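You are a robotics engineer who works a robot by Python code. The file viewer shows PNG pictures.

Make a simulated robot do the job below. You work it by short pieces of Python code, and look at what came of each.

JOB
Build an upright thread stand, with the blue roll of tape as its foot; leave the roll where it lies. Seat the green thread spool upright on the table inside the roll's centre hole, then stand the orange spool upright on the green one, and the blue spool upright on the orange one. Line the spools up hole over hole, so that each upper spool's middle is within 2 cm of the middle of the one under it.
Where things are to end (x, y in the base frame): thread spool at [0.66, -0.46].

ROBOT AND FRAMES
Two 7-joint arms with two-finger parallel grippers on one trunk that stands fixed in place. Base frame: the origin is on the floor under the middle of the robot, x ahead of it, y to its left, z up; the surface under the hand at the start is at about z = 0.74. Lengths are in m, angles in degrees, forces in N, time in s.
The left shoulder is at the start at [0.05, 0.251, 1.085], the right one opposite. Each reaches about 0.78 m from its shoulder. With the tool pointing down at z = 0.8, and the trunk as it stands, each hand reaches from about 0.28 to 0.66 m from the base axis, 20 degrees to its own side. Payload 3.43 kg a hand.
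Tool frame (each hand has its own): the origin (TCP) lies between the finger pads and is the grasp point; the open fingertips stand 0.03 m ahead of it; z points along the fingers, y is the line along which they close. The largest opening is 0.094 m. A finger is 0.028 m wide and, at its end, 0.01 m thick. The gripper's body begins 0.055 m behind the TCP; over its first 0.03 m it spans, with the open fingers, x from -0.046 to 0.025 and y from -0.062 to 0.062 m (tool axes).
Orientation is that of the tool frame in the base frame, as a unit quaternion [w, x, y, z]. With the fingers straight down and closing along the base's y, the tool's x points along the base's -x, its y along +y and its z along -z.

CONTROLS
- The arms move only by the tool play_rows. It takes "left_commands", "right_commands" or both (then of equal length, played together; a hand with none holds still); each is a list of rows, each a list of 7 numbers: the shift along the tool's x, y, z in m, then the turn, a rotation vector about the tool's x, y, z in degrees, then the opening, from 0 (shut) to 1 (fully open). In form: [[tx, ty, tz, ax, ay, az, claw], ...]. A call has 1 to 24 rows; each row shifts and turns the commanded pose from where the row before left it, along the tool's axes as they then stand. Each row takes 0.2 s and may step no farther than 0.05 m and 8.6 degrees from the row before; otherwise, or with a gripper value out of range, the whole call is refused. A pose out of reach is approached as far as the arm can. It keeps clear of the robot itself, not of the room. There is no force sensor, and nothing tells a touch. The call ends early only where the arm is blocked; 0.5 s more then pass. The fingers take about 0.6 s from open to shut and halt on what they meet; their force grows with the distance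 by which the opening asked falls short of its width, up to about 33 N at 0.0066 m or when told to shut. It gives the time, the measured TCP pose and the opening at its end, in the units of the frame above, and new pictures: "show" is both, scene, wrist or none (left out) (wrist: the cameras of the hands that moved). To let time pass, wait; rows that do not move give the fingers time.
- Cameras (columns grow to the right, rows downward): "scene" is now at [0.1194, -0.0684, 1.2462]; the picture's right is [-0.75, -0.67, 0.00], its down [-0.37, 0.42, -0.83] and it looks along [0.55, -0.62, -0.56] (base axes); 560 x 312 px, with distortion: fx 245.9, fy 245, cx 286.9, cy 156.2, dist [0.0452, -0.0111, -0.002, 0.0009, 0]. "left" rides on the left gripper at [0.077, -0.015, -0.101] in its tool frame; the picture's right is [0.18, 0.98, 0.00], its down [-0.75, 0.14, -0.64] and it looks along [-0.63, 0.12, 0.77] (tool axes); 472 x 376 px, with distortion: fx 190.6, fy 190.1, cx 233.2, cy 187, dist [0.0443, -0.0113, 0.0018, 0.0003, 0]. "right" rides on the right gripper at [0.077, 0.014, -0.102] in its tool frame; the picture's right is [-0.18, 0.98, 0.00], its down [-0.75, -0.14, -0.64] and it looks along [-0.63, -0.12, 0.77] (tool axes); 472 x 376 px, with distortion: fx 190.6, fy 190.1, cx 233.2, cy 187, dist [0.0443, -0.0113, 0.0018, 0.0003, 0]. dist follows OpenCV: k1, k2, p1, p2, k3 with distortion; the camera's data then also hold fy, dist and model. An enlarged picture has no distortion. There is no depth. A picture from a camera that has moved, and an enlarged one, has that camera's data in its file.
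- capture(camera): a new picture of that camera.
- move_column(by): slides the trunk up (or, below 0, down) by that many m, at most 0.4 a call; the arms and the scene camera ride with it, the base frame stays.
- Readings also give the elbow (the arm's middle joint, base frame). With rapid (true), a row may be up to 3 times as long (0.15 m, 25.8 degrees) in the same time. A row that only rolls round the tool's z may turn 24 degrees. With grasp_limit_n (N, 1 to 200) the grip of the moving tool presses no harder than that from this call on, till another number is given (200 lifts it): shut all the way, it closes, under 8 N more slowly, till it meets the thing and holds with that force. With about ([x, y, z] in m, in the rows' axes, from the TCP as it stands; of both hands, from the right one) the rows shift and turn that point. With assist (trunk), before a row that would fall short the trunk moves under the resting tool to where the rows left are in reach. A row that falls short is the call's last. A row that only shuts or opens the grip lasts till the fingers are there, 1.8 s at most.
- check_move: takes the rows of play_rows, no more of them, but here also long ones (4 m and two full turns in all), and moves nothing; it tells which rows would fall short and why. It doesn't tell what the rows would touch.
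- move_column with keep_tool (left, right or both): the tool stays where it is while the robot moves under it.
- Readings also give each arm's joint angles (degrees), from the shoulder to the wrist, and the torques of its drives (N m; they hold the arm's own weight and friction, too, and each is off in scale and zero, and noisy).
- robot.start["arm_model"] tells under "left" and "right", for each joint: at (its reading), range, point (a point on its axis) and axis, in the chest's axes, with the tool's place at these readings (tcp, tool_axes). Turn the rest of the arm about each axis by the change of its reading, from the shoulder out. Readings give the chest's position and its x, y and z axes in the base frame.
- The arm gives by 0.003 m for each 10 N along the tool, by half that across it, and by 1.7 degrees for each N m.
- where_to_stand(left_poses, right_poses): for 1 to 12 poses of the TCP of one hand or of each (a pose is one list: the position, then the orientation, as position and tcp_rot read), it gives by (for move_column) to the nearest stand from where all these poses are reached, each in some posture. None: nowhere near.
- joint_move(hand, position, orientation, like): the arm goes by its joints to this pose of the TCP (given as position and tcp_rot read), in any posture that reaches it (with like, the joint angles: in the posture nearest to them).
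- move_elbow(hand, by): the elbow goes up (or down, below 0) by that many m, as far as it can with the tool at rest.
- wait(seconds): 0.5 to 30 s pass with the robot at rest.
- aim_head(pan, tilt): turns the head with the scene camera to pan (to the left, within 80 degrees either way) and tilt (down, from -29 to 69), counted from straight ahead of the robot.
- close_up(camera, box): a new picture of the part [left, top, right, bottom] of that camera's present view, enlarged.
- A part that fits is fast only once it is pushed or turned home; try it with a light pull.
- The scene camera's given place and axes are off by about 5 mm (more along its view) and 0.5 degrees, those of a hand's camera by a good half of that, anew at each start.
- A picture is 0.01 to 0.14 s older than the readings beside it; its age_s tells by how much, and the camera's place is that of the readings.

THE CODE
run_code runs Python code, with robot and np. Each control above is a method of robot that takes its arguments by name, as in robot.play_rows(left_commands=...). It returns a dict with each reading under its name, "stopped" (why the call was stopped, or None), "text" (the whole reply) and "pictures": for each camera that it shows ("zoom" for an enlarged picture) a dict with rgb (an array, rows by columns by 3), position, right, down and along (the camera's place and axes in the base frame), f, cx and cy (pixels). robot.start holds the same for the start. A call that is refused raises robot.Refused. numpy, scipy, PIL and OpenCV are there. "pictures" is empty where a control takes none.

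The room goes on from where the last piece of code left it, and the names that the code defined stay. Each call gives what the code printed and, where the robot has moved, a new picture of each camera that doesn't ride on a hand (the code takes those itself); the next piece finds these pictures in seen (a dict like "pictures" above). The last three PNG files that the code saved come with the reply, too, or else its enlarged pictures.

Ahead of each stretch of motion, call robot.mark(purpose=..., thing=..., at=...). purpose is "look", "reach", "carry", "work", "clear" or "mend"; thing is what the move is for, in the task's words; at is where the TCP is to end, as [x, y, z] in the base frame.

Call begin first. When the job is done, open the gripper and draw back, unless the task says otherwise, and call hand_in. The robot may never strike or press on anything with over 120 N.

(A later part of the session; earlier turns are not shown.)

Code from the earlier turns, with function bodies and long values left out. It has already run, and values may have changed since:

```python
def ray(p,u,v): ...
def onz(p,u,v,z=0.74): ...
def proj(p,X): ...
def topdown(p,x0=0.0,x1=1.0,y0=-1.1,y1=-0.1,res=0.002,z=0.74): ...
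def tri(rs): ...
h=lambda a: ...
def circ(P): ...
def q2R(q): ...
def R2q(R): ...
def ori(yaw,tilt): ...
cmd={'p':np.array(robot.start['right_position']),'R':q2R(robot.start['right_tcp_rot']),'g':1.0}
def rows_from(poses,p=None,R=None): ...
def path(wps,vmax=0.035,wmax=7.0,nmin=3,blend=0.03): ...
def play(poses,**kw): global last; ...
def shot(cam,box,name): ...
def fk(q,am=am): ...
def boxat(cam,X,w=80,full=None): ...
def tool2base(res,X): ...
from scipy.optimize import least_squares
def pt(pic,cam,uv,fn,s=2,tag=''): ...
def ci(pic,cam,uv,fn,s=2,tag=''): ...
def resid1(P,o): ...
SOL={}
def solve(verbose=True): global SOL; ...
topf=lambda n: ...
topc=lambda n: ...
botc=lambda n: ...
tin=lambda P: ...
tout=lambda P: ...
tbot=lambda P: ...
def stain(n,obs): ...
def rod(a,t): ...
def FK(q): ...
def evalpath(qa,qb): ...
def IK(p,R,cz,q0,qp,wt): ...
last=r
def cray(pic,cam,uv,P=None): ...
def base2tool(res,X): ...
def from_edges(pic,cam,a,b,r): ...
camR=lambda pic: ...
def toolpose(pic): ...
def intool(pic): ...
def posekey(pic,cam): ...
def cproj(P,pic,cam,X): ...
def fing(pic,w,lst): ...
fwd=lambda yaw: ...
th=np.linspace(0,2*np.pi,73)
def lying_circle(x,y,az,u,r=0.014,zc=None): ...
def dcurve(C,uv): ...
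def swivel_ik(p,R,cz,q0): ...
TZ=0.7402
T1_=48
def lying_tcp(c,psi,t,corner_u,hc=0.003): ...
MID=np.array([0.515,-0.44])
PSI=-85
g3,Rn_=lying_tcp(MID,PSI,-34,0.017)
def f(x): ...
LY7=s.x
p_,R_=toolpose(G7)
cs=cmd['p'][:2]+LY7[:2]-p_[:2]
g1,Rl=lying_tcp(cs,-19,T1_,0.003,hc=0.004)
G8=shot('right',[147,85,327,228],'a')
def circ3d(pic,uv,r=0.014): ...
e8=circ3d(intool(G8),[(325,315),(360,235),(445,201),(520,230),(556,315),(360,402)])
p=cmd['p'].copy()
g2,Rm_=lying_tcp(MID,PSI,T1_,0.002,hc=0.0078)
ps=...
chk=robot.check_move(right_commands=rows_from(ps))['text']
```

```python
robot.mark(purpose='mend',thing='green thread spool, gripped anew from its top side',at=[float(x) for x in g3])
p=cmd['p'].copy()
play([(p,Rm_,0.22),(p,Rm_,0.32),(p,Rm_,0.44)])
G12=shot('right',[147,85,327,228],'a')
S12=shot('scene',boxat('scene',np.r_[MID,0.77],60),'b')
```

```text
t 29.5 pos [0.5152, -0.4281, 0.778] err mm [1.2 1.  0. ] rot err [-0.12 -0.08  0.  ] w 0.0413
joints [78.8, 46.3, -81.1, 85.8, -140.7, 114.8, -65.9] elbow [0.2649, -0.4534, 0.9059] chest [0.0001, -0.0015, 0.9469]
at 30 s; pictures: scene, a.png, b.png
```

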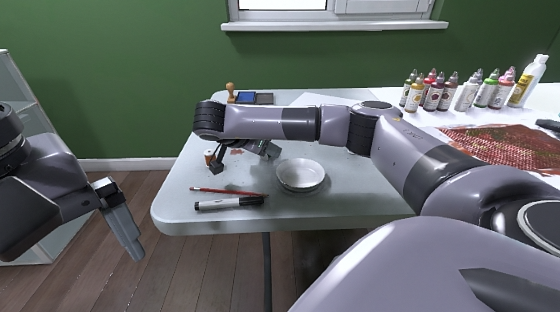

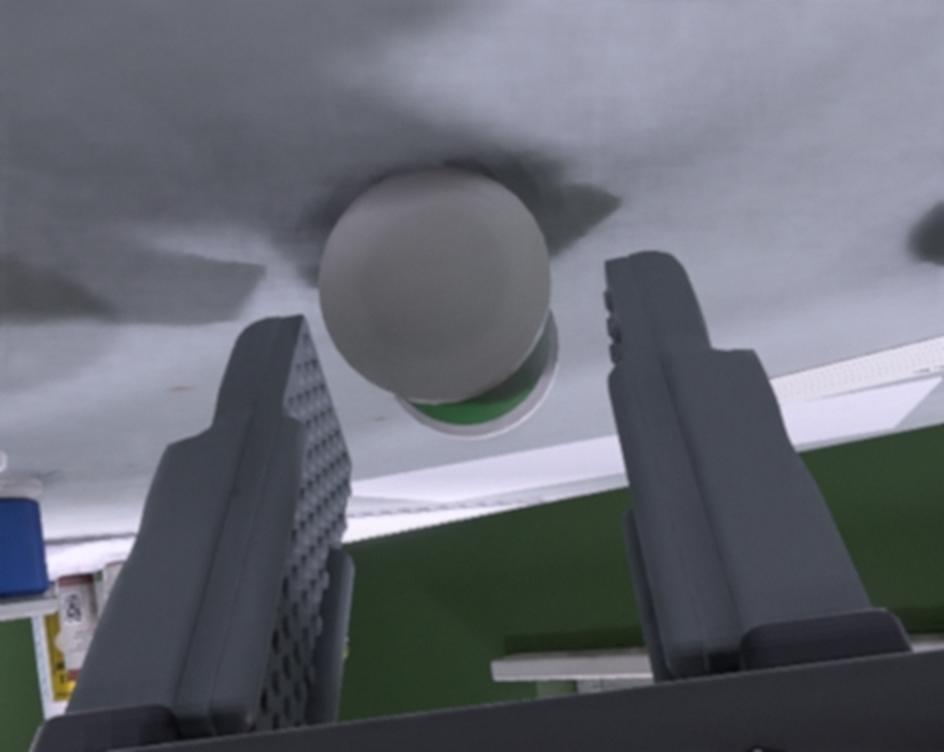

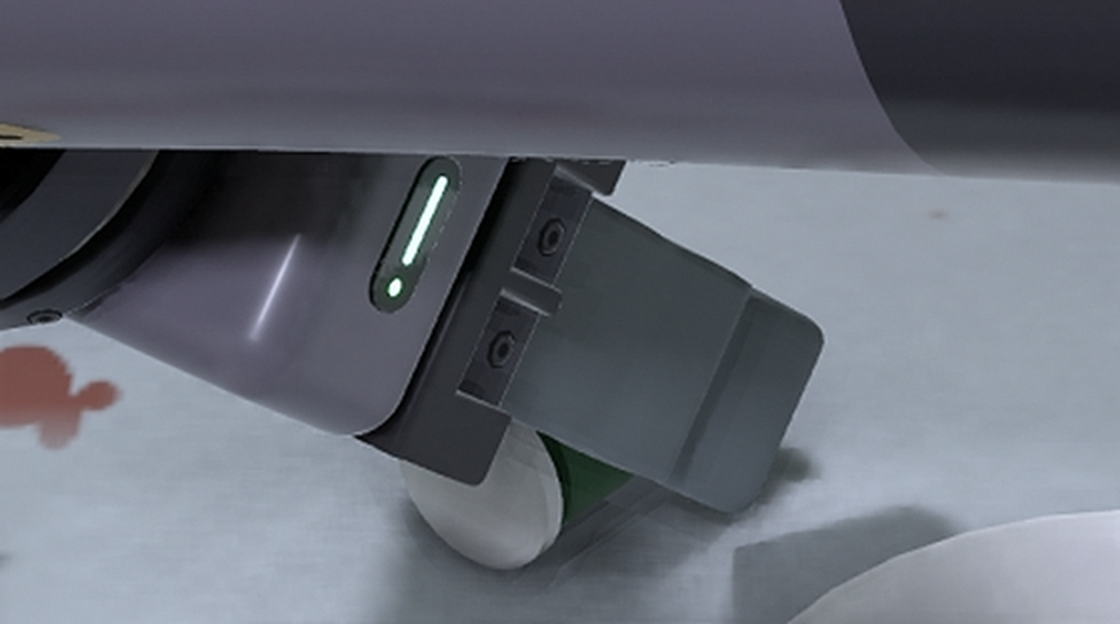

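```python
e12=circ3d(intool(G12),[(319,283),(352,203),(435,166),(515,197),(551,283),(358,372)])
B=np.array([fwd(PSI),fwd(PSI+90),[0,0,1]])
print(e12.round(4),(B@Rm_.apply(e12)).round(4))
cm=cmd['p']+Rm_.apply(e12)+0.0195*fwd(PSI); print('spool centre',cm.round(4))
wps=[]
for t,cu,hc in ((30,-0.004,0.014),(10,-0.011,0.016),(-10,0.011,0.016),(-25,0.007,0.014),(-38,0.004,cm[2]-TZ-0.005)):
    p,R=lying_tcp(cm,PSI,t,cu,hc); wps.append((p,R,0.5 if t>-30 else 0.45)); print(t,p.round(4))
g3,Rn_=wps[-1][:2]
ps=path(wps,vmax=0.02,wmax=7.2,blend=0.008)
chk=robot.check_move(right_commands=rows_from(ps))['text']; print(len(ps),chk)
if 'every row' in chk:
    robot.mark(purpose='mend',thing='green thread spool, gripped anew from its top side',at=[float(x) for x in g3])
    play(ps)
    G13=shot('right',[147,85,327,228],'a')
    S13=shot('scene',boxat('scene',np.r_[MID,0.77],60),'b')
```

```text
[ 0.0229 -0.0001  0.0115] [-0.0068 -0.0001 -0.0247]
spool centre [ 0.515  -0.4418  0.7533]
30 [ 0.5144 -0.4347  0.7867]
10 [ 0.5148 -0.439   0.7878]
-10 [ 0.5153 -0.4445  0.7878]
-25 [ 0.5157 -0.449   0.7869]
-38 [ 0.516  -0.4533  0.7801]
15 every row is in reach
t 33.0 pos [0.5162, -0.4528, 0.7804] err mm [0.2 0.5 0.3] rot err [-0.08  0.13 -0.15] w 0.0423
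joints [79.9, 48.2, -62.5, 32.5, -74.0, 108.0, -105.5] elbow [0.2604, -0.4602, 0.915] chest [-0.0005, 0.0004, 0.9398]
at 33 s; pictures: scene, a.png, b.png
```

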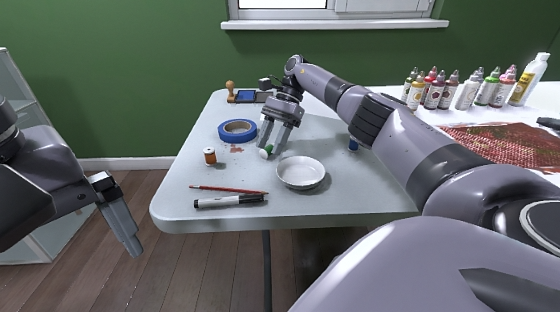

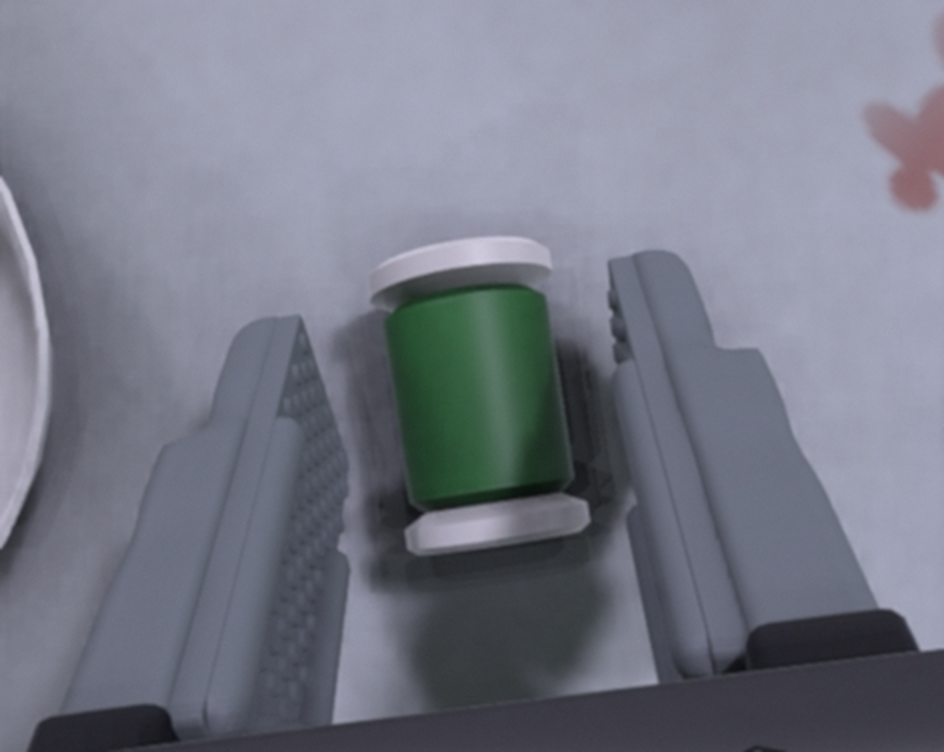

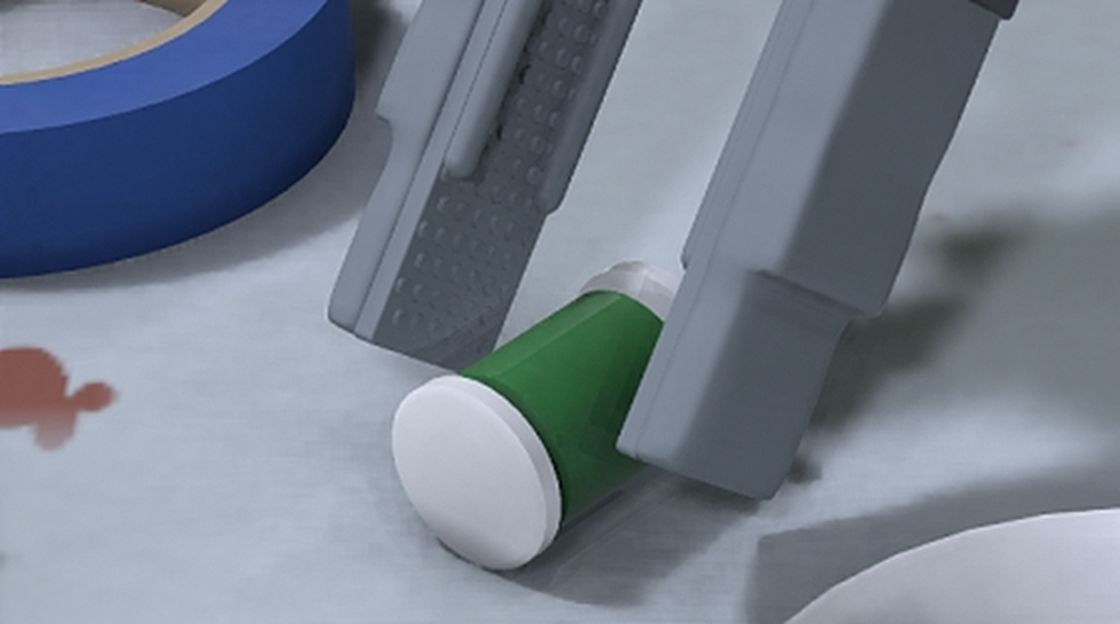

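```python
def flanges(pic,b0,b1,t0,t1,R,psi):
    q=intool(pic); b=from_edges(q,'right',b0,b1,0.014); t=from_edges(q,'right',t0,t1,0.014)
    B=np.array([fwd(psi),fwd(psi+90),[0,0,1]])
    print('tool',b.round(4),t.round(4),'len',np.linalg.norm(b-t).round(4)); print('level',(B@R.apply(b)).round(4),(B@R.apply(t)).round(4))
    print('corners',[(B@R.apply([s*0.0136,0,0.0297])).round(4) for s in (1,-1)]); return b,t
b13,t13=flanges(G13,(370,290),(552,263),(405,538),(590,513),Rn_,PSI)
```

```text
tool [0.0092 0.0005 0.0422] [-0.0191  0.0007  0.016 ] len 0.0386
level [-0.0332  0.0005 -0.0276] [ 0.0052  0.0007 -0.0243]
corners [array([-0.029,  0.   , -0.015]), array([-0.0076,  0.    , -0.0318])]
at 33 s; pictures: none, as the robot has not moved
```

```python
p=cmd['p']-0.002*fwd(PSI)+[0,0,0.001]+0.0005*fwd(PSI+90)
play([(p,Rn_,0.38),(p,Rn_,0.28),(p,Rn_,0.0)])
G14=shot('right',[147,85,327,228],'a')
S14=shot('scene',boxat('scene',np.r_[MID,0.77],60),'b')
```

```text
t 34.1 pos [0.5175, -0.4508, 0.7805] err mm [ 1.1  0.4 -0.6] rot err [-0.18  0.07 -0.26] w 0.0155
joints [79.8, 48.4, -62.4, 33.2, -73.9, 107.9, -105.0] elbow [0.2588, -0.4633, 0.9109] chest [-0.0005, 0.0004, 0.9398]
at 34 s; pictures: scene, a.png, b.png
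```

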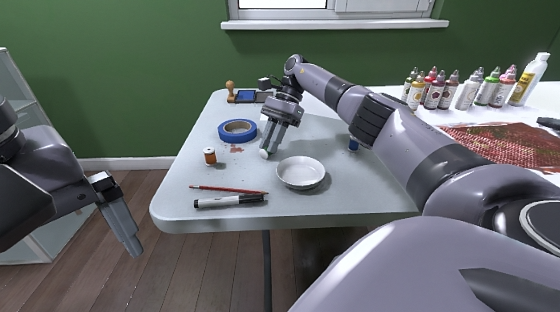

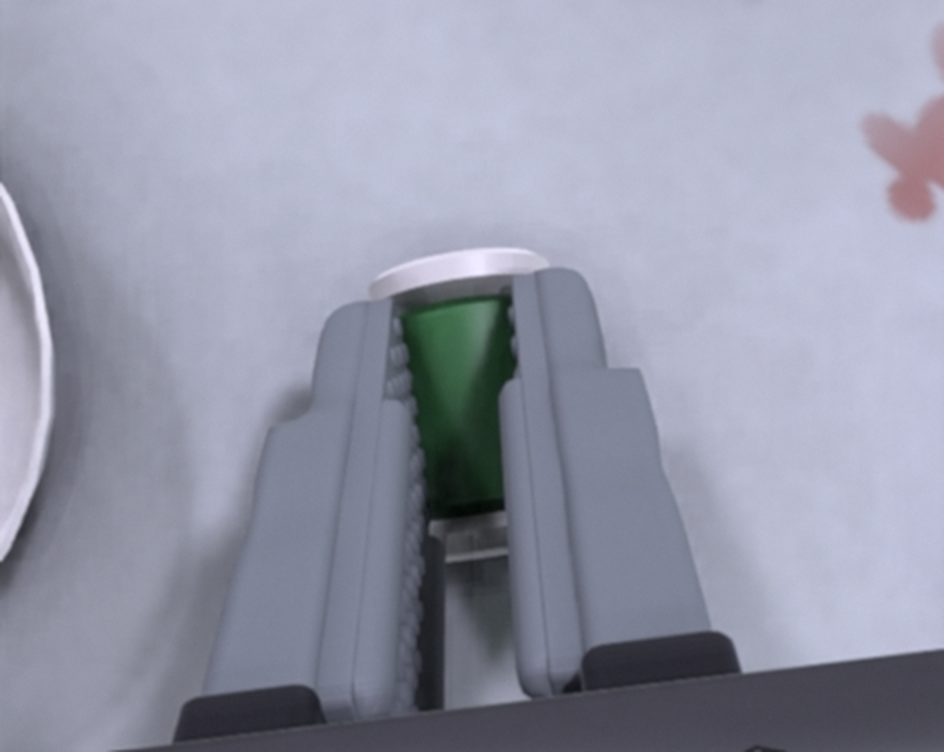

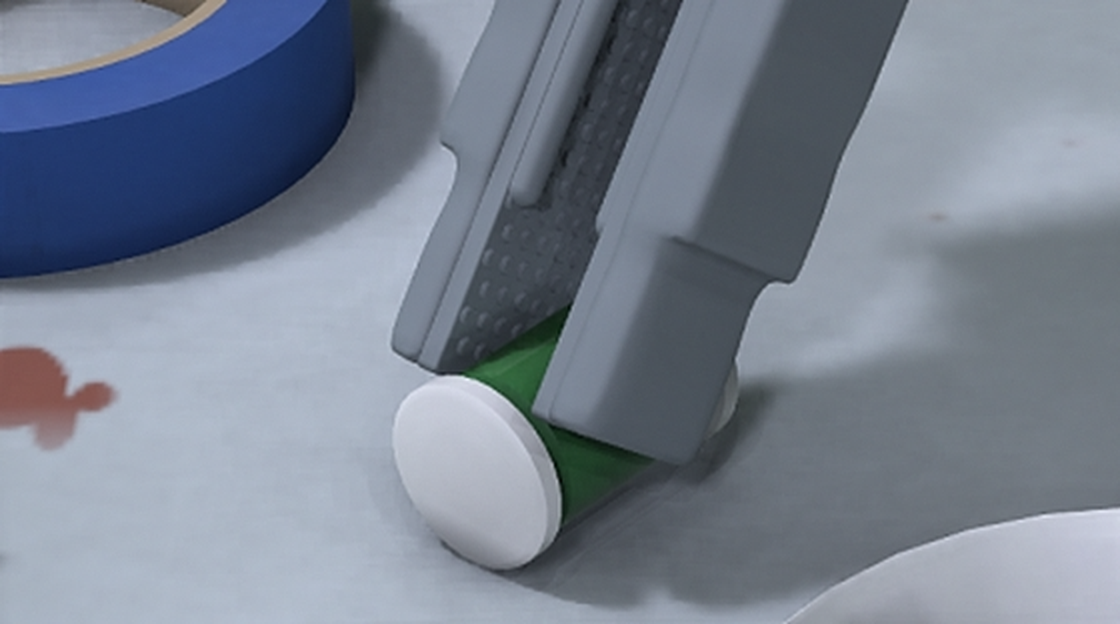

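```python
ct=Rn_.inv().apply(B.T@[-0.012,0.0002,-0.0272]); print(ct)
ST=np.array([0.585,-0.52]); YS=-50
c0=cmd['p']+Rn_.apply(ct)
def byc(c,psi,t,g=0.0): R=ori(psi,t); return (np.array(c)-R.apply(ct),R,g)
wps=[byc(c0+[0.002,-0.002,0.018],-85,-32),byc((0.54,-0.47,0.785),-75,0),byc((0.57,-0.503,0.783),-60,32),byc((*ST,TZ+0.021+0.007),YS,52)]
ps=path(wps,vmax=0.022,wmax=7.0,blend=0.01)
chk=robot.check_move(right_commands=rows_from(ps+[byc((*ST,TZ+0.021),YS,52)]))['text']; print(len(ps),chk)
if 'every row' in chk:
    robot.mark(purpose='mend',thing='green thread spool, stood upright beside the roll',at=[float(x) for x in byc((*ST,TZ+0.021),YS,52)[0]])
    play(ps)
    G15=shot('right',[147,85,327,228],'a')
    S15=shot('scene',boxat('scene',np.r_[ST,0.77],60),'b')
```

```text
[-0.00728986  0.0002      0.02882183]
18 every row is in reach
t 38.0 pos [0.5685, -0.4992, 0.7803] err mm [1.1 0.1 0.1] rot err [ 0.24 -0.05  0.1 ] w 0.0154
joints [83.5, 61.4, -89.1, 89.5, -145.1, 77.6, -93.4] elbow [0.2076, -0.5033, 0.922] chest [-0.0005, 0.0003, 0.9398]
at 38 s; pictures: scene, a.png, b.png
```

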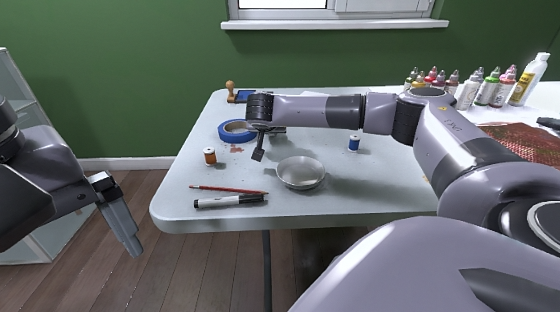

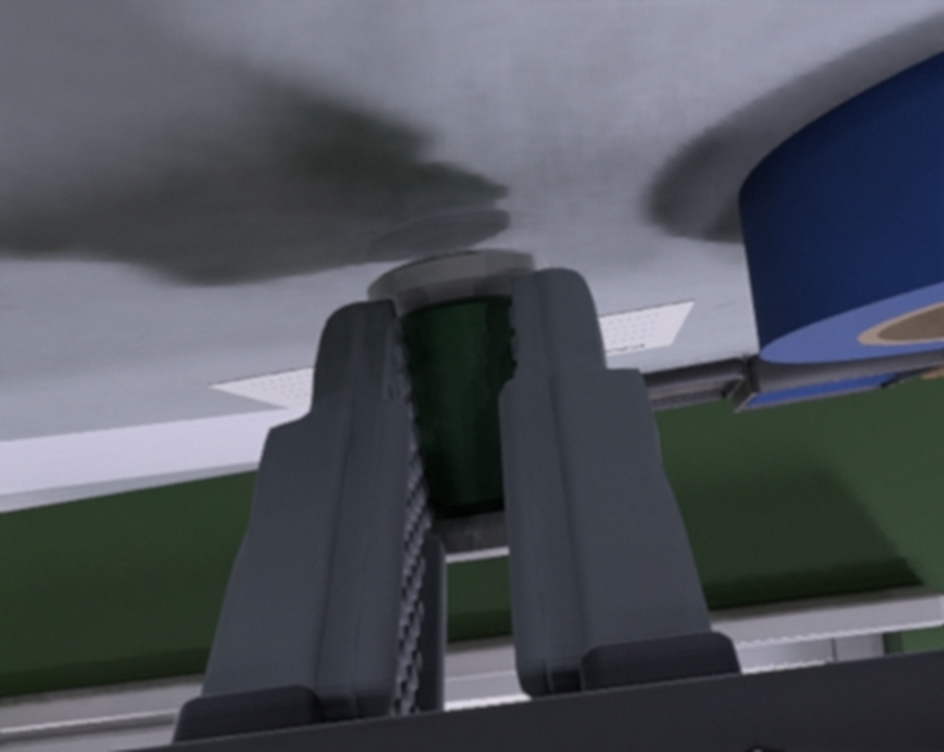

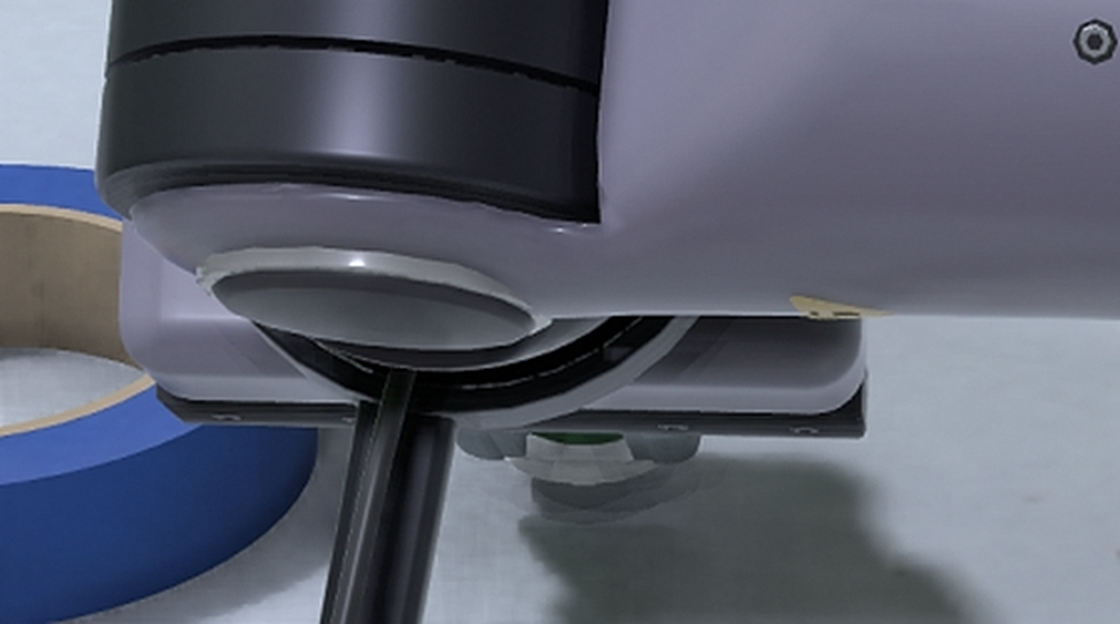

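```python
p,R,_=byc((*ST,TZ+0.021),YS,52); p0=cmd['p'].copy()
play([(p0*0.5+p*0.5,R,0),(p0*0.15+p*0.85,R,0),(p,R,0),(p,R,0),(p,R,0.22),(p,R,0.33),(p,R,0.47)])
G16=shot('right',[147,85,327,228],'a')
q=intool(G12)
for uv in [(660,252),(712,349),(755,351)]:
    o,d=cray(q,'right',uv); print(uv,(o+d*(0.0136-o[0])/d[0]).round(4))
```

```text
t 40.3 pos [0.5679, -0.4988, 0.7732] err mm [0.5 0.5 0. ] rot err [ 0.08 -0.15  0.03] w 0.0445
joints [82.7, 61.3, -89.4, 89.3, -145.7, 77.0, -92.7] elbow [0.2092, -0.5024, 0.9187] chest [-0.0005, 0.0004, 0.9398]
(660, 252) [0.0136 0.0291 0.0295]
(712, 349) [0.0136 0.0309 0.0025]
(755, 351) [0.0136 0.0354 0.0006]
at 40 s; pictures: scene, a.png
```

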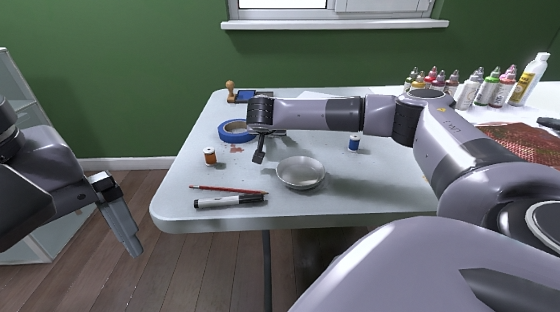

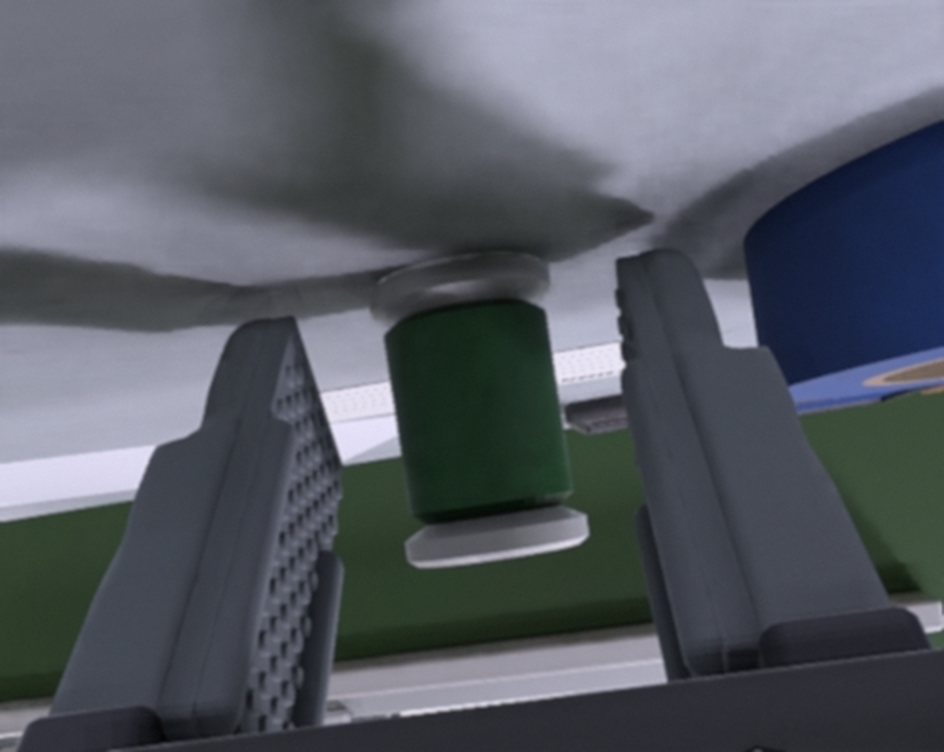

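```python
R=cmd['R']
b16,t16=flanges(G16,(370,299),(550,271),(405,551),(588,525),R,YS)
cs=cmd['p']+R.apply((b16+t16)/2); print('spool centre',cs.round(4),'table',(cs[2]-0.021).round(4))
def stand_tcp(c,psi,t,hc,delta=0.0005,z0=None):
    R=ori(psi,t); return np.r_[c[:2],(TZ if z0 is None else z0)+hc]-delta*fwd(psi)-R.apply([0.0136,0,0.0297]),R
TS=26; YG=-30
pa,Ra=stand_tcp(cs,-40,39,0.008,0.006); pb,Rb=stand_tcp(cs,YG,TS,0.0025)
ps=path([(pa,Ra,0.47),(pb,Rb,0.45)],vmax=0.015,wmax=6.5,blend=0.005)
CH=np.array([0.663,-0.458]); ph,Rh=stand_tcp(CH,-28,TS,0.001)
chk=robot.check_move(right_commands=rows_from(ps+[(pb+[0,0,0.04],Rb,0),(ph+[0,0,0.04],Rh,0),(ph,Rh,0),(ph+[0,0,0.1],Rh,0)]))['text']; print(len(ps),chk)
if 'every row' in chk:
    robot.mark(purpose='reach',thing='green thread spool',at=[float(x) for x in pb])
    play(ps)
    G17=shot('right',[147,85,327,228],'a')
    S17=shot('scene',boxat('scene',np.r_[ST,0.77],60),'b')
```

```text
tool [0.0075 0.0001 0.0428] [-0.0214  0.0002  0.0159] len 0.0395
level [ 0.0291  0.0001 -0.0323] [0.0257 0.0002 0.0071]
corners [array([ 0.015,  0.   , -0.029]), array([ 0.0318,  0.    , -0.0076])]
spool centre [ 0.5851 -0.5202  0.7606] table 0.7396
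7 every row is in reach
t 42.2 pos [0.5842, -0.5195, 0.7763] err mm [0.3 0.  0.9] rot err [-0.05 -0.05  0.27] w 0.0428
joints [87.0, 58.1, -83.5, 65.3, -109.1, 72.2, -141.0] elbow [0.224, -0.491, 0.9324] chest [-0.0005, 0.0004, 0.9398]
at 42 s; pictures: scene, a.png, b.png
```

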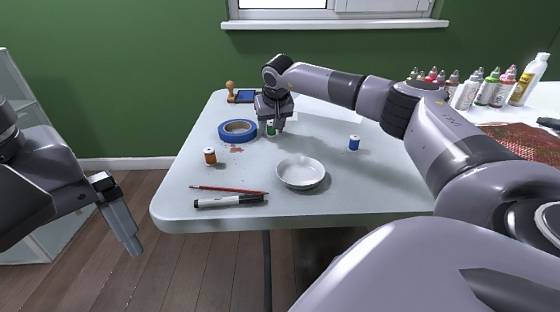

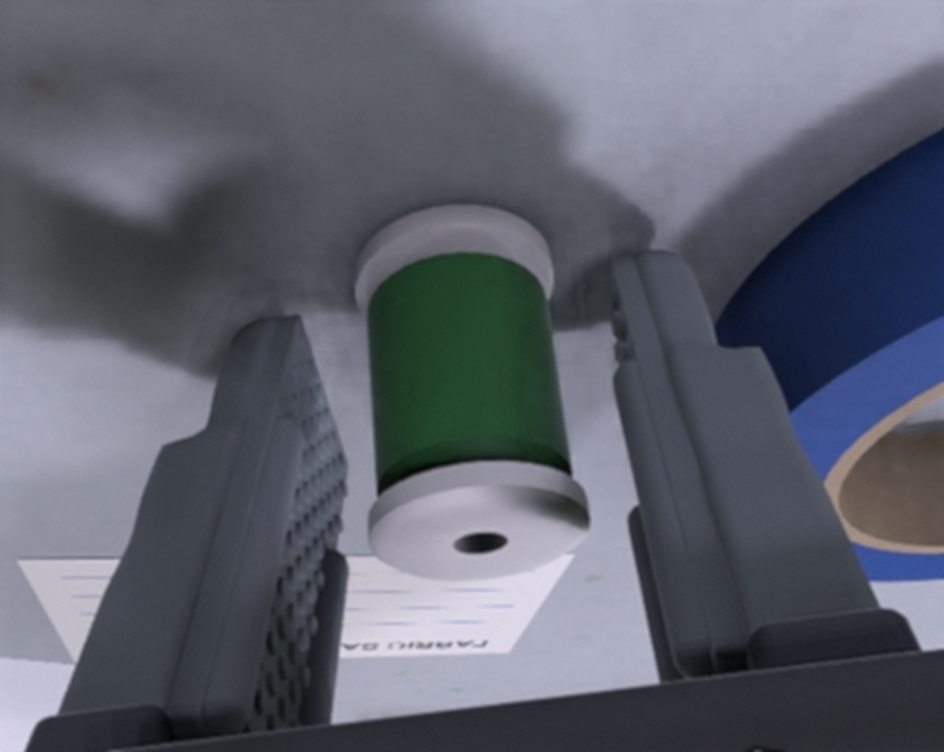

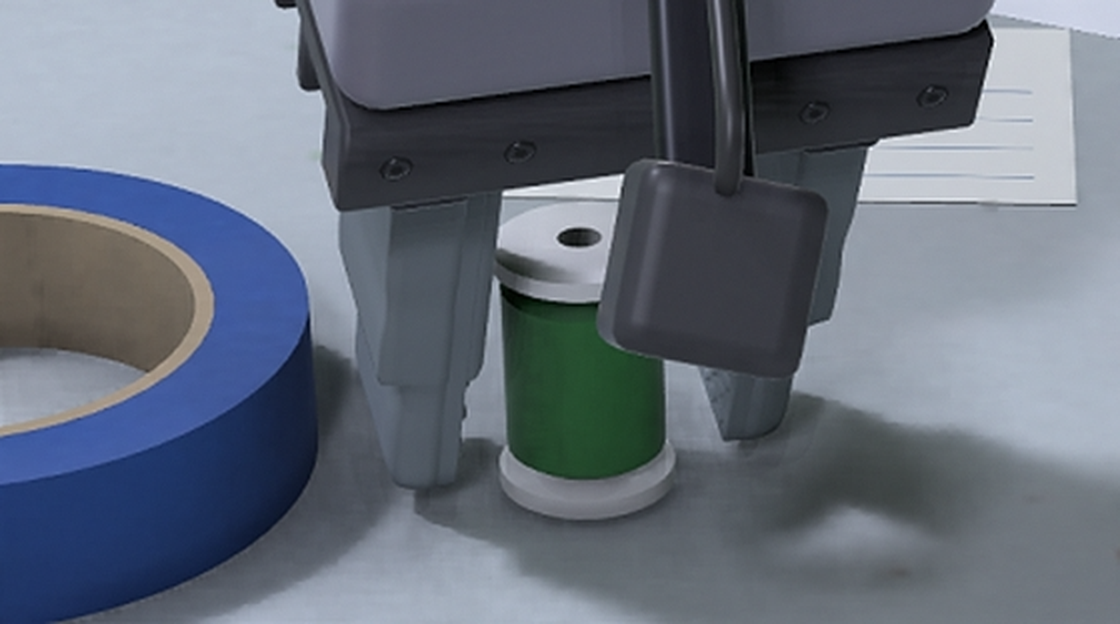

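```python
def fit_stand(pic,R,psi,hole,botpts,toppts,H=0.042,x0=(0,0,-0.035)):
    """place of a standing spool's bottom centre relative to the TCP, as (forward,left,up)"""
    q=intool(pic); Bm=np.array([fwd(psi),fwd(psi+90),[0,0,1]]); M=R.inv().as_matrix()@Bm.T
    ring=lambda c,z,r: (np.c_[c[0]+r*np.cos(th),c[1]+r*np.sin(th),np.full(73,c[2]+z)])@M.T
    def f(c):
        o=[dcurve(cproj(SOL,q,'right',ring(c,0.0005,0.0138)),botpts)] if len(botpts) else []
        if len(toppts): o.append(dcurve(cproj(SOL,q,'right',ring(c,H-0.0008,0.0138)),toppts))
        if hole is not None: o.append(2*(cproj(SOL,q,'right',M@(c+[0,0,H]))[0]-hole))
        return np.concatenate(o)
    s=least_squares(f,x0,x_scale=0.003); print('spool bottom rel TCP',s.x.round(4),'res',s.fun.round(1)); return s.x,Bm
c17,Bm=fit_stand(G17,Rb,YG,(480,543),[(356,280),(380,232),(420,211),(465,204),(510,214),(545,243)],[(369,537),(395,567),(460,580),(530,571),(575,548),(590,522)])
print('corner',(Bm@Rb.apply([0.0136,0,0.0297])).round(4))
```

```text
spool bottom rel TCP [ 0.0003  0.0004 -0.035 ] res [-0.9 -0.6  0.2  1.1 -0.2 -0.5  0.3 -2.1  0.8  1.9  0.2 -0.4  0.6  0.1]
corner [ 0.0008 -0.     -0.0327]
at 42 s; pictures: none, as the robot has not moved
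```

```python
p=cmd['p']+Bm.T@[-0.001,0.0003,-0.0015]
play([(p,Rb,0.40),(p,Rb,0.34),(p,Rb,0.28),(p,Rb,0.0)])
G18=shot('right',[147,85,327,228],'a'); p_gpick=p.copy()
robot.mark(purpose='carry',thing='green thread spool',at=[float(x) for x in ph])
play([(p+[0,0,dz],Rb,0.0) for dz in (0.002,0.006,0.009,0.01)])
G19=shot('right',[147,85,327,228],'b')
```

```text
t 43.5 pos [0.5834, -0.5195, 0.7745] err mm [ 0.2 -0.7  0.6] rot err [-0.03 -0.08  0.13] w 0.0283
joints [86.7, 58.4, -83.5, 65.9, -109.3, 72.0, -140.7] elbow [0.221, -0.4965, 0.9305] chest [-0.0005, 0.0004, 0.9398]
t 44.5 pos [0.5835, -0.519, 0.7832] err mm [ 0.3 -0.2 -0.7] rot err [-0.03 -0.08  0.13] w 0.0283
joints [87.7, 58.2, -83.2, 65.7, -109.2, 73.2, -141.0] elbow [0.225, -0.4902, 0.9344] chest [-0.0005, 0.0004, 0.9398]
at 45 s; pictures: scene, a.png, b.png
```

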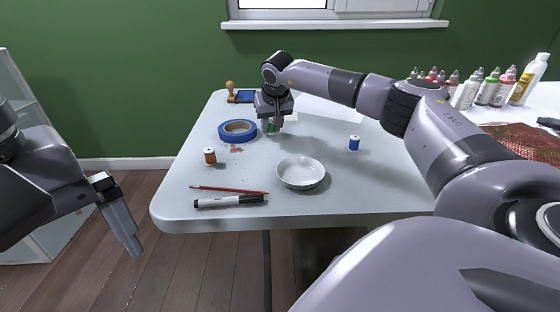

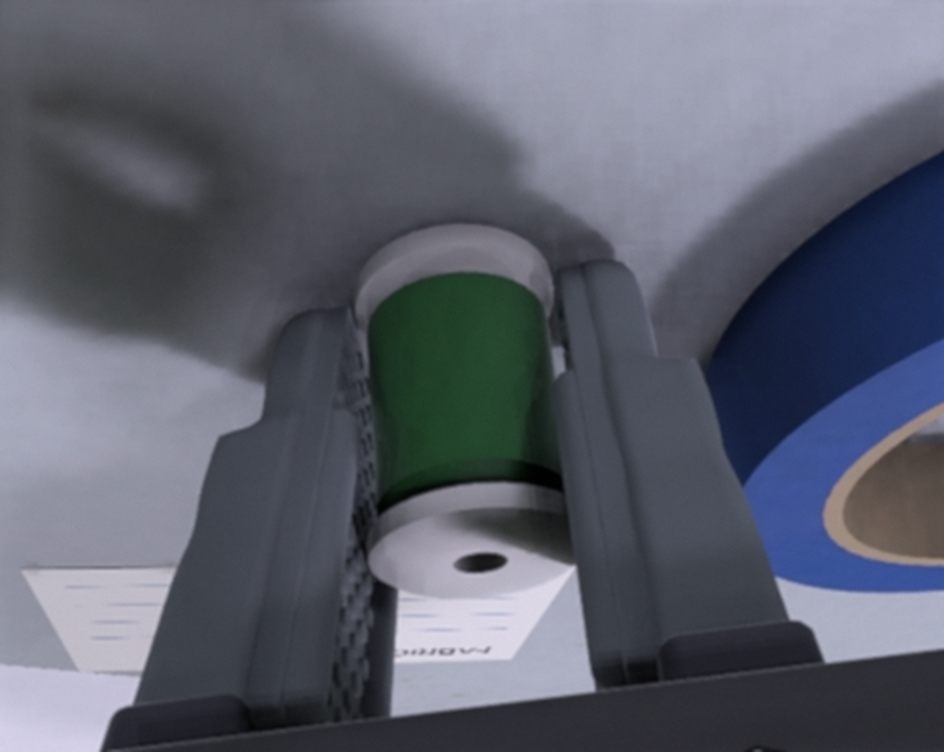

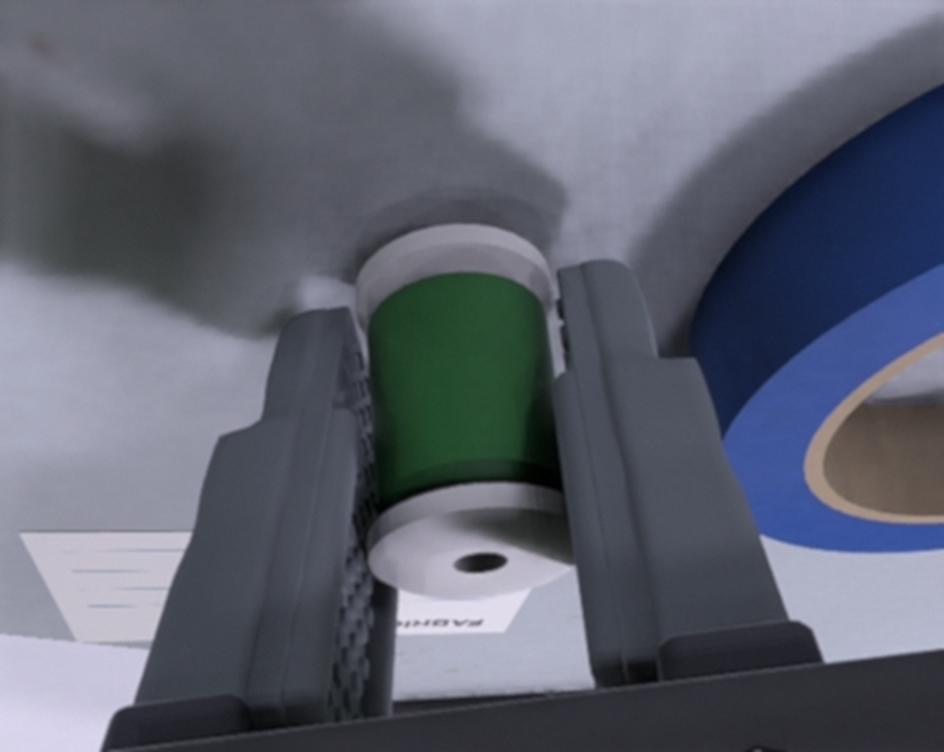

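```python
cg=c17-np.array([-0.001,0.0003,-0.0015])   # spool bottom rel TCP (forward,left,up)
YH=-28; Rh=ori(YH,TS); Bh=np.array([fwd(YH),fwd(YH+90),[0,0,1]])
CH=np.array([0.6625,-0.457])
ph=np.r_[CH-(Bh.T@cg)[:2],p_gpick[2]]; print(ph)
robot.mark(purpose='carry',thing='green thread spool',at=[float(x) for x in ph])
play(path([(p_gpick+[0,0,0.043],Rb,0),(ph+[0,0,0.043],Rh,0),(ph+[0,0,0.030],Rh,0)],vmax=0.02,blend=0.012))
G20=shot('right',[86,10,386,249],'a')
S20=shot('scene',boxat('scene',np.r_[CH,0.77],70),'b')
```

```text
[ 0.66126406 -0.45650496  0.77385603]
t 46.9 pos [0.6619, -0.455, 0.8022] err mm [ 0.6  1.5 -1.7] rot err [-0.19 -0.16 -0.18] w 0.0283
joints [90.9, 36.6, -82.6, 40.2, -109.7, 73.5, -147.0] elbow [0.299, -0.4127, 0.9462] chest [-0.0005, 0.0004, 0.9398]
at 47 s; pictures: scene, a.png, b.png
```

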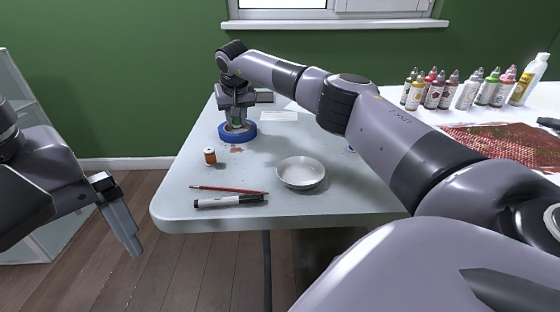

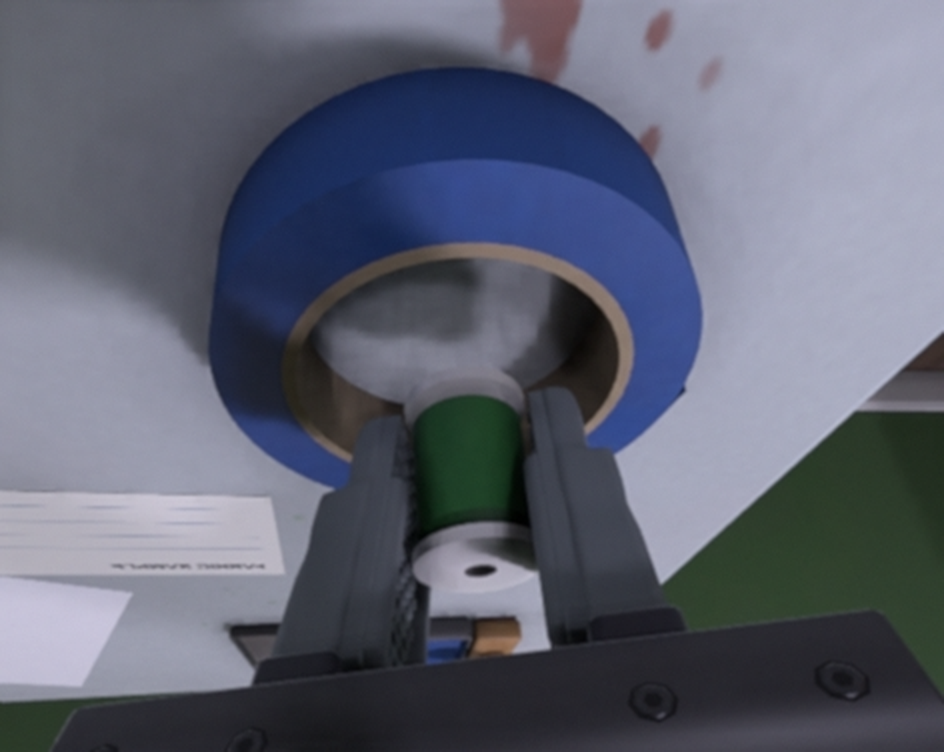

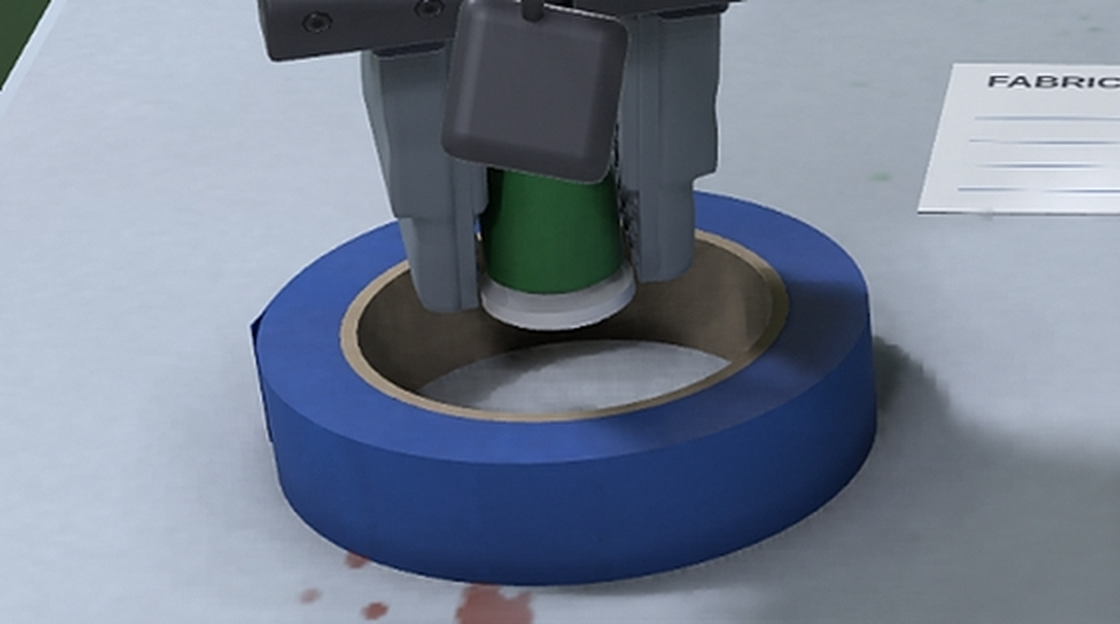

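```python
q=intool(G20); M=Rh.inv().as_matrix()@Bh.T
ring=lambda c,z,r: (np.c_[c[0]+r*np.cos(th),c[1]+r*np.sin(th),np.full(73,c[2]+z)])@M.T
def f(c):
    return np.r_[dcurve(cproj(SOL,q,'right',ring(c,SOL['tH'],SOL['tri'])),[(300,372),(320,322),(390,275),(470,258),(560,277),(610,325),(618,360),(600,410),(320,428)]),
     dcurve(cproj(SOL,q,'right',ring(c,SOL['tH'],SOL['tro'])),[(209,365),(230,425),(300,475),(702,310),(685,385),(640,435),(470,159),(580,178)]),
     dcurve(cproj(SOL,q,'right',ring(c,0,SOL['tro'])),[(240,190),(320,103),(450,68),(560,87),(640,150)])]
s=least_squares(f,[0,0,-0.06],x_scale=.003); print('tape centre rel TCP',s.x.round(4),s.fun.round(1)); print(cmd['p']+Bh.T@s.x, cg)
```

```text
tape centre rel TCP [ 0.0035 -0.0009 -0.063 ] [-3.1 -1.7 -2.2  0.3  0.3 -1.  -0.7  0.1 -2.5  0.6  4.9 -1.  -0.1  0.7 -1.8  0.8 -1.2 -2.1  3.1  1.4  1.6 -2.3]
[ 0.66388799 -0.45895158  0.74088724] [ 0.00132368  0.00014314 -0.0335447 ]
at 47 s; pictures: none, as the robot has not moved
```

```python
p0=cmd['p'].copy(); pt_=p0+Bh.T@[-0.002,-0.001,-0.0297]
robot.mark(purpose='carry',thing='green thread spool',at=[float(x) for x in pt_])
def descend(p0,p1,R,fr=(0.12,0.35,0.6,0.8,0.92,0.98,1.0),g=0.0):
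    out=[]
    for k,a in enumerate(fr):
        b=min(1,(k+1)/3); p=p0+(p1-p0)*b; p[2]=p0[2]+(p1[2]-p0[2])*a; out.append((p,R,g))
    return out
play(descend(p0,pt_,Rh))
G21=shot('right',[147,85,327,228],'a')
S21=shot('scene',boxat('scene',np.r_[CH,0.77],70),'b')
```

```text
t 48.6 pos [0.6603, -0.4564, 0.7738] err mm [ 1.3  0.  -0.4] rot err [-0.12 -0.09 -0.43] w 0.0282
joints [87.9, 37.6, -83.0, 42.0, -110.0, 70.7, -145.4] elbow [0.299, -0.4177, 0.9326] chest [-0.0005, 0.0004, 0.9398]
at 49 s; pictures: scene, a.png, b.png
```

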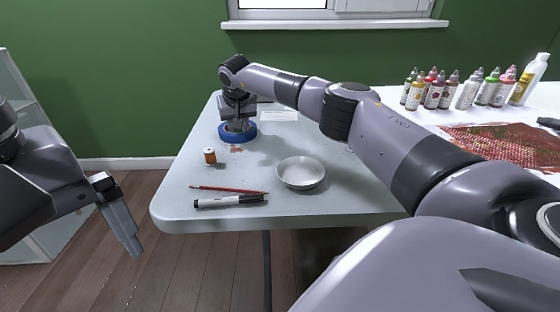

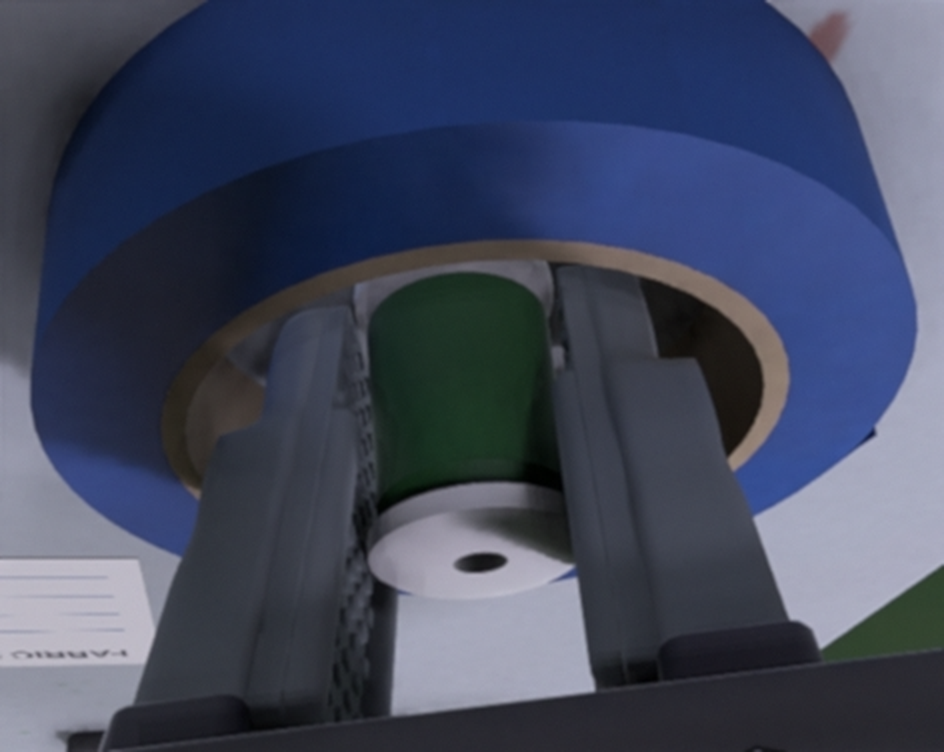

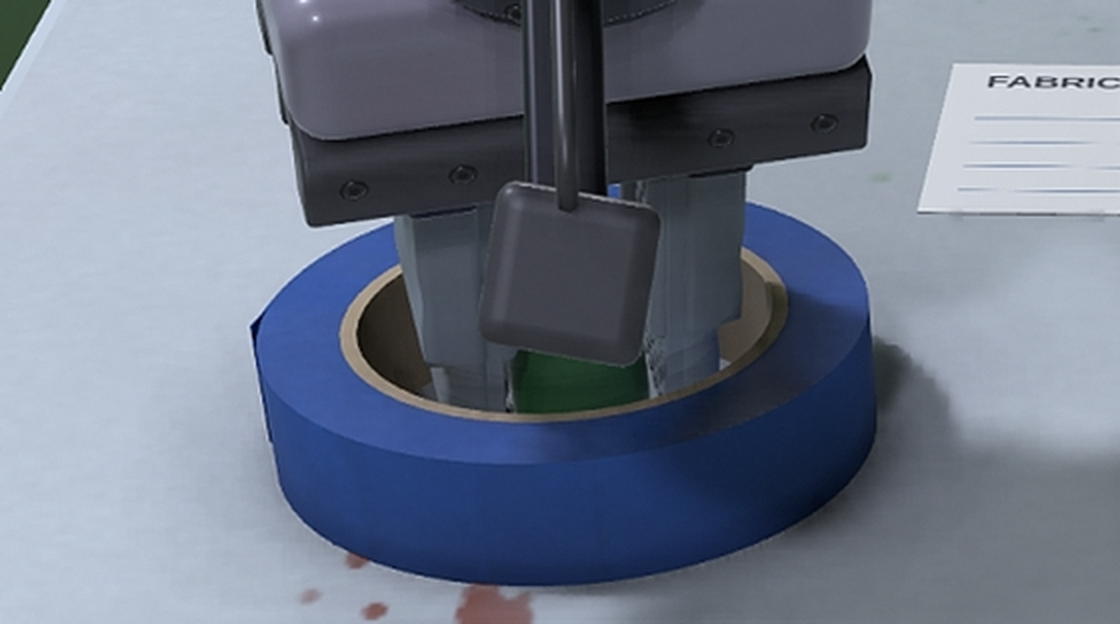

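```python
p=cmd['p'].copy(); green_cmd=p+Bh.T@cg; print('green bottom',green_cmd)
robot.mark(purpose='clear',thing='green thread spool',at=[float(x) for x in p+[0,0,0.06]])
play([(p,Rh,0.38),(p,Rh,0.38)])
G22=shot('right',[147,85,327,228],'a')
if last['right_width']>0.033:
    OR=np.array([SOL['ox'],SOL['oy']]); YO=-16
    po,Ro=stand_tcp(OR,YO,TS,0.004)
    ps=[(p+[0,0,dz],Rh,g) for dz,g in ((0.004,.38),(0.014,.38),(0.028,.38),(0.043,.42))]
    keep=dict(cmd); cmd.update(p=ps[-1][0],g=0.42)
    ps2=path([(p+[0,0,0.064],Rh,0.5),(po+[0,0,0.06],Ro,0.56),(po,Ro,0.56)],vmax=0.028,blend=0.016); cmd.update(keep)
    ps+=ps2[1:]
    for a in ps: print(a[0].round(3),end=' ')
    print(robot.check_move(right_commands=rows_from(ps))['text'])
```

```text
green bottom [ 0.66026463 -0.456944    0.74061133]
t 49.6 pos [0.6602, -0.4565, 0.7736] err mm [ 1.2 -0.1 -0.6] rot err [-0.12 -0.09 -0.43] w 0.0362
joints [87.9, 37.7, -83.0, 42.0, -110.0, 70.7, -145.4] elbow [0.299, -0.4177, 0.9326] chest [-0.0005, 0.0004, 0.9398]
[ 0.659 -0.456  0.778] [ 0.659 -0.456  0.788] [ 0.659 -0.456  0.802] [ 0.659 -0.456  0.817] [ 0.656 -0.451  0.835] [ 0.647 -0.43   0.838] [ 0.635 -0.406  0.838] [ 0.623 -0.381  0.837] [ 0.611 -0.357  0.837] [ 0.6   -0.332  0.837] [ 0.593 -0.318  0.826] [ 0.592 -0.317  0.801] [ 0.592 -0.317  0.784] [ 0.592 -0.317  0.777] every row is in reach
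at 50 s; pictures: scene, a.png
```

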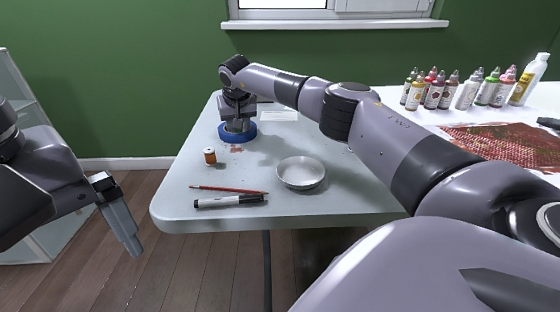

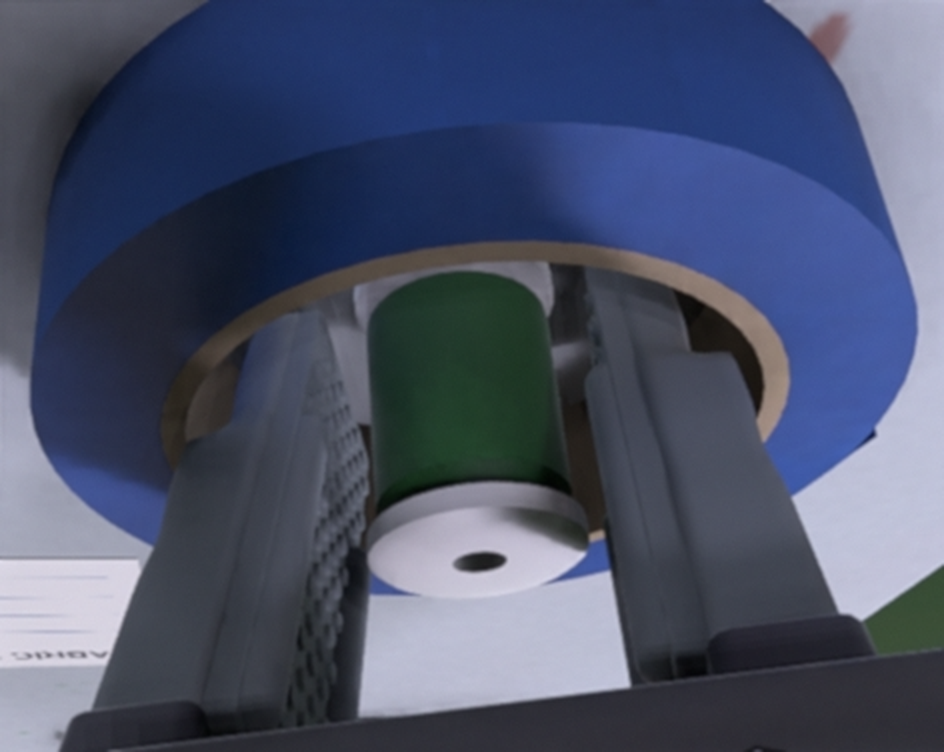

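```python
ps=ps[:-2]+[(po+[0,0,0.010],Ro,0.54),(po+[0,0,0.003],Ro,0.52),(po,Ro,0.5)]
robot.mark(purpose='reach',thing='orange spool',at=[float(x) for x in po])
play(ps)
O1=shot('right',[147,85,327,228],'a')
S23=shot('scene',boxat('scene',np.r_[0.63,-0.39,0.77],110),'b')
```

```text
t 52.9 pos [0.5918, -0.3155, 0.7768] err mm [-0.5  1.6 -0.1] rot err [-0.29  0.02 -0.11] w 0.0472
joints [87.2, 45.8, -84.6, 83.1, -113.5, 77.9, -125.1] elbow [0.2708, -0.4519, 0.9336] chest [-0.0005, 0.0004, 0.9398]
at 53 s; pictures: scene, a.png, b.png
```

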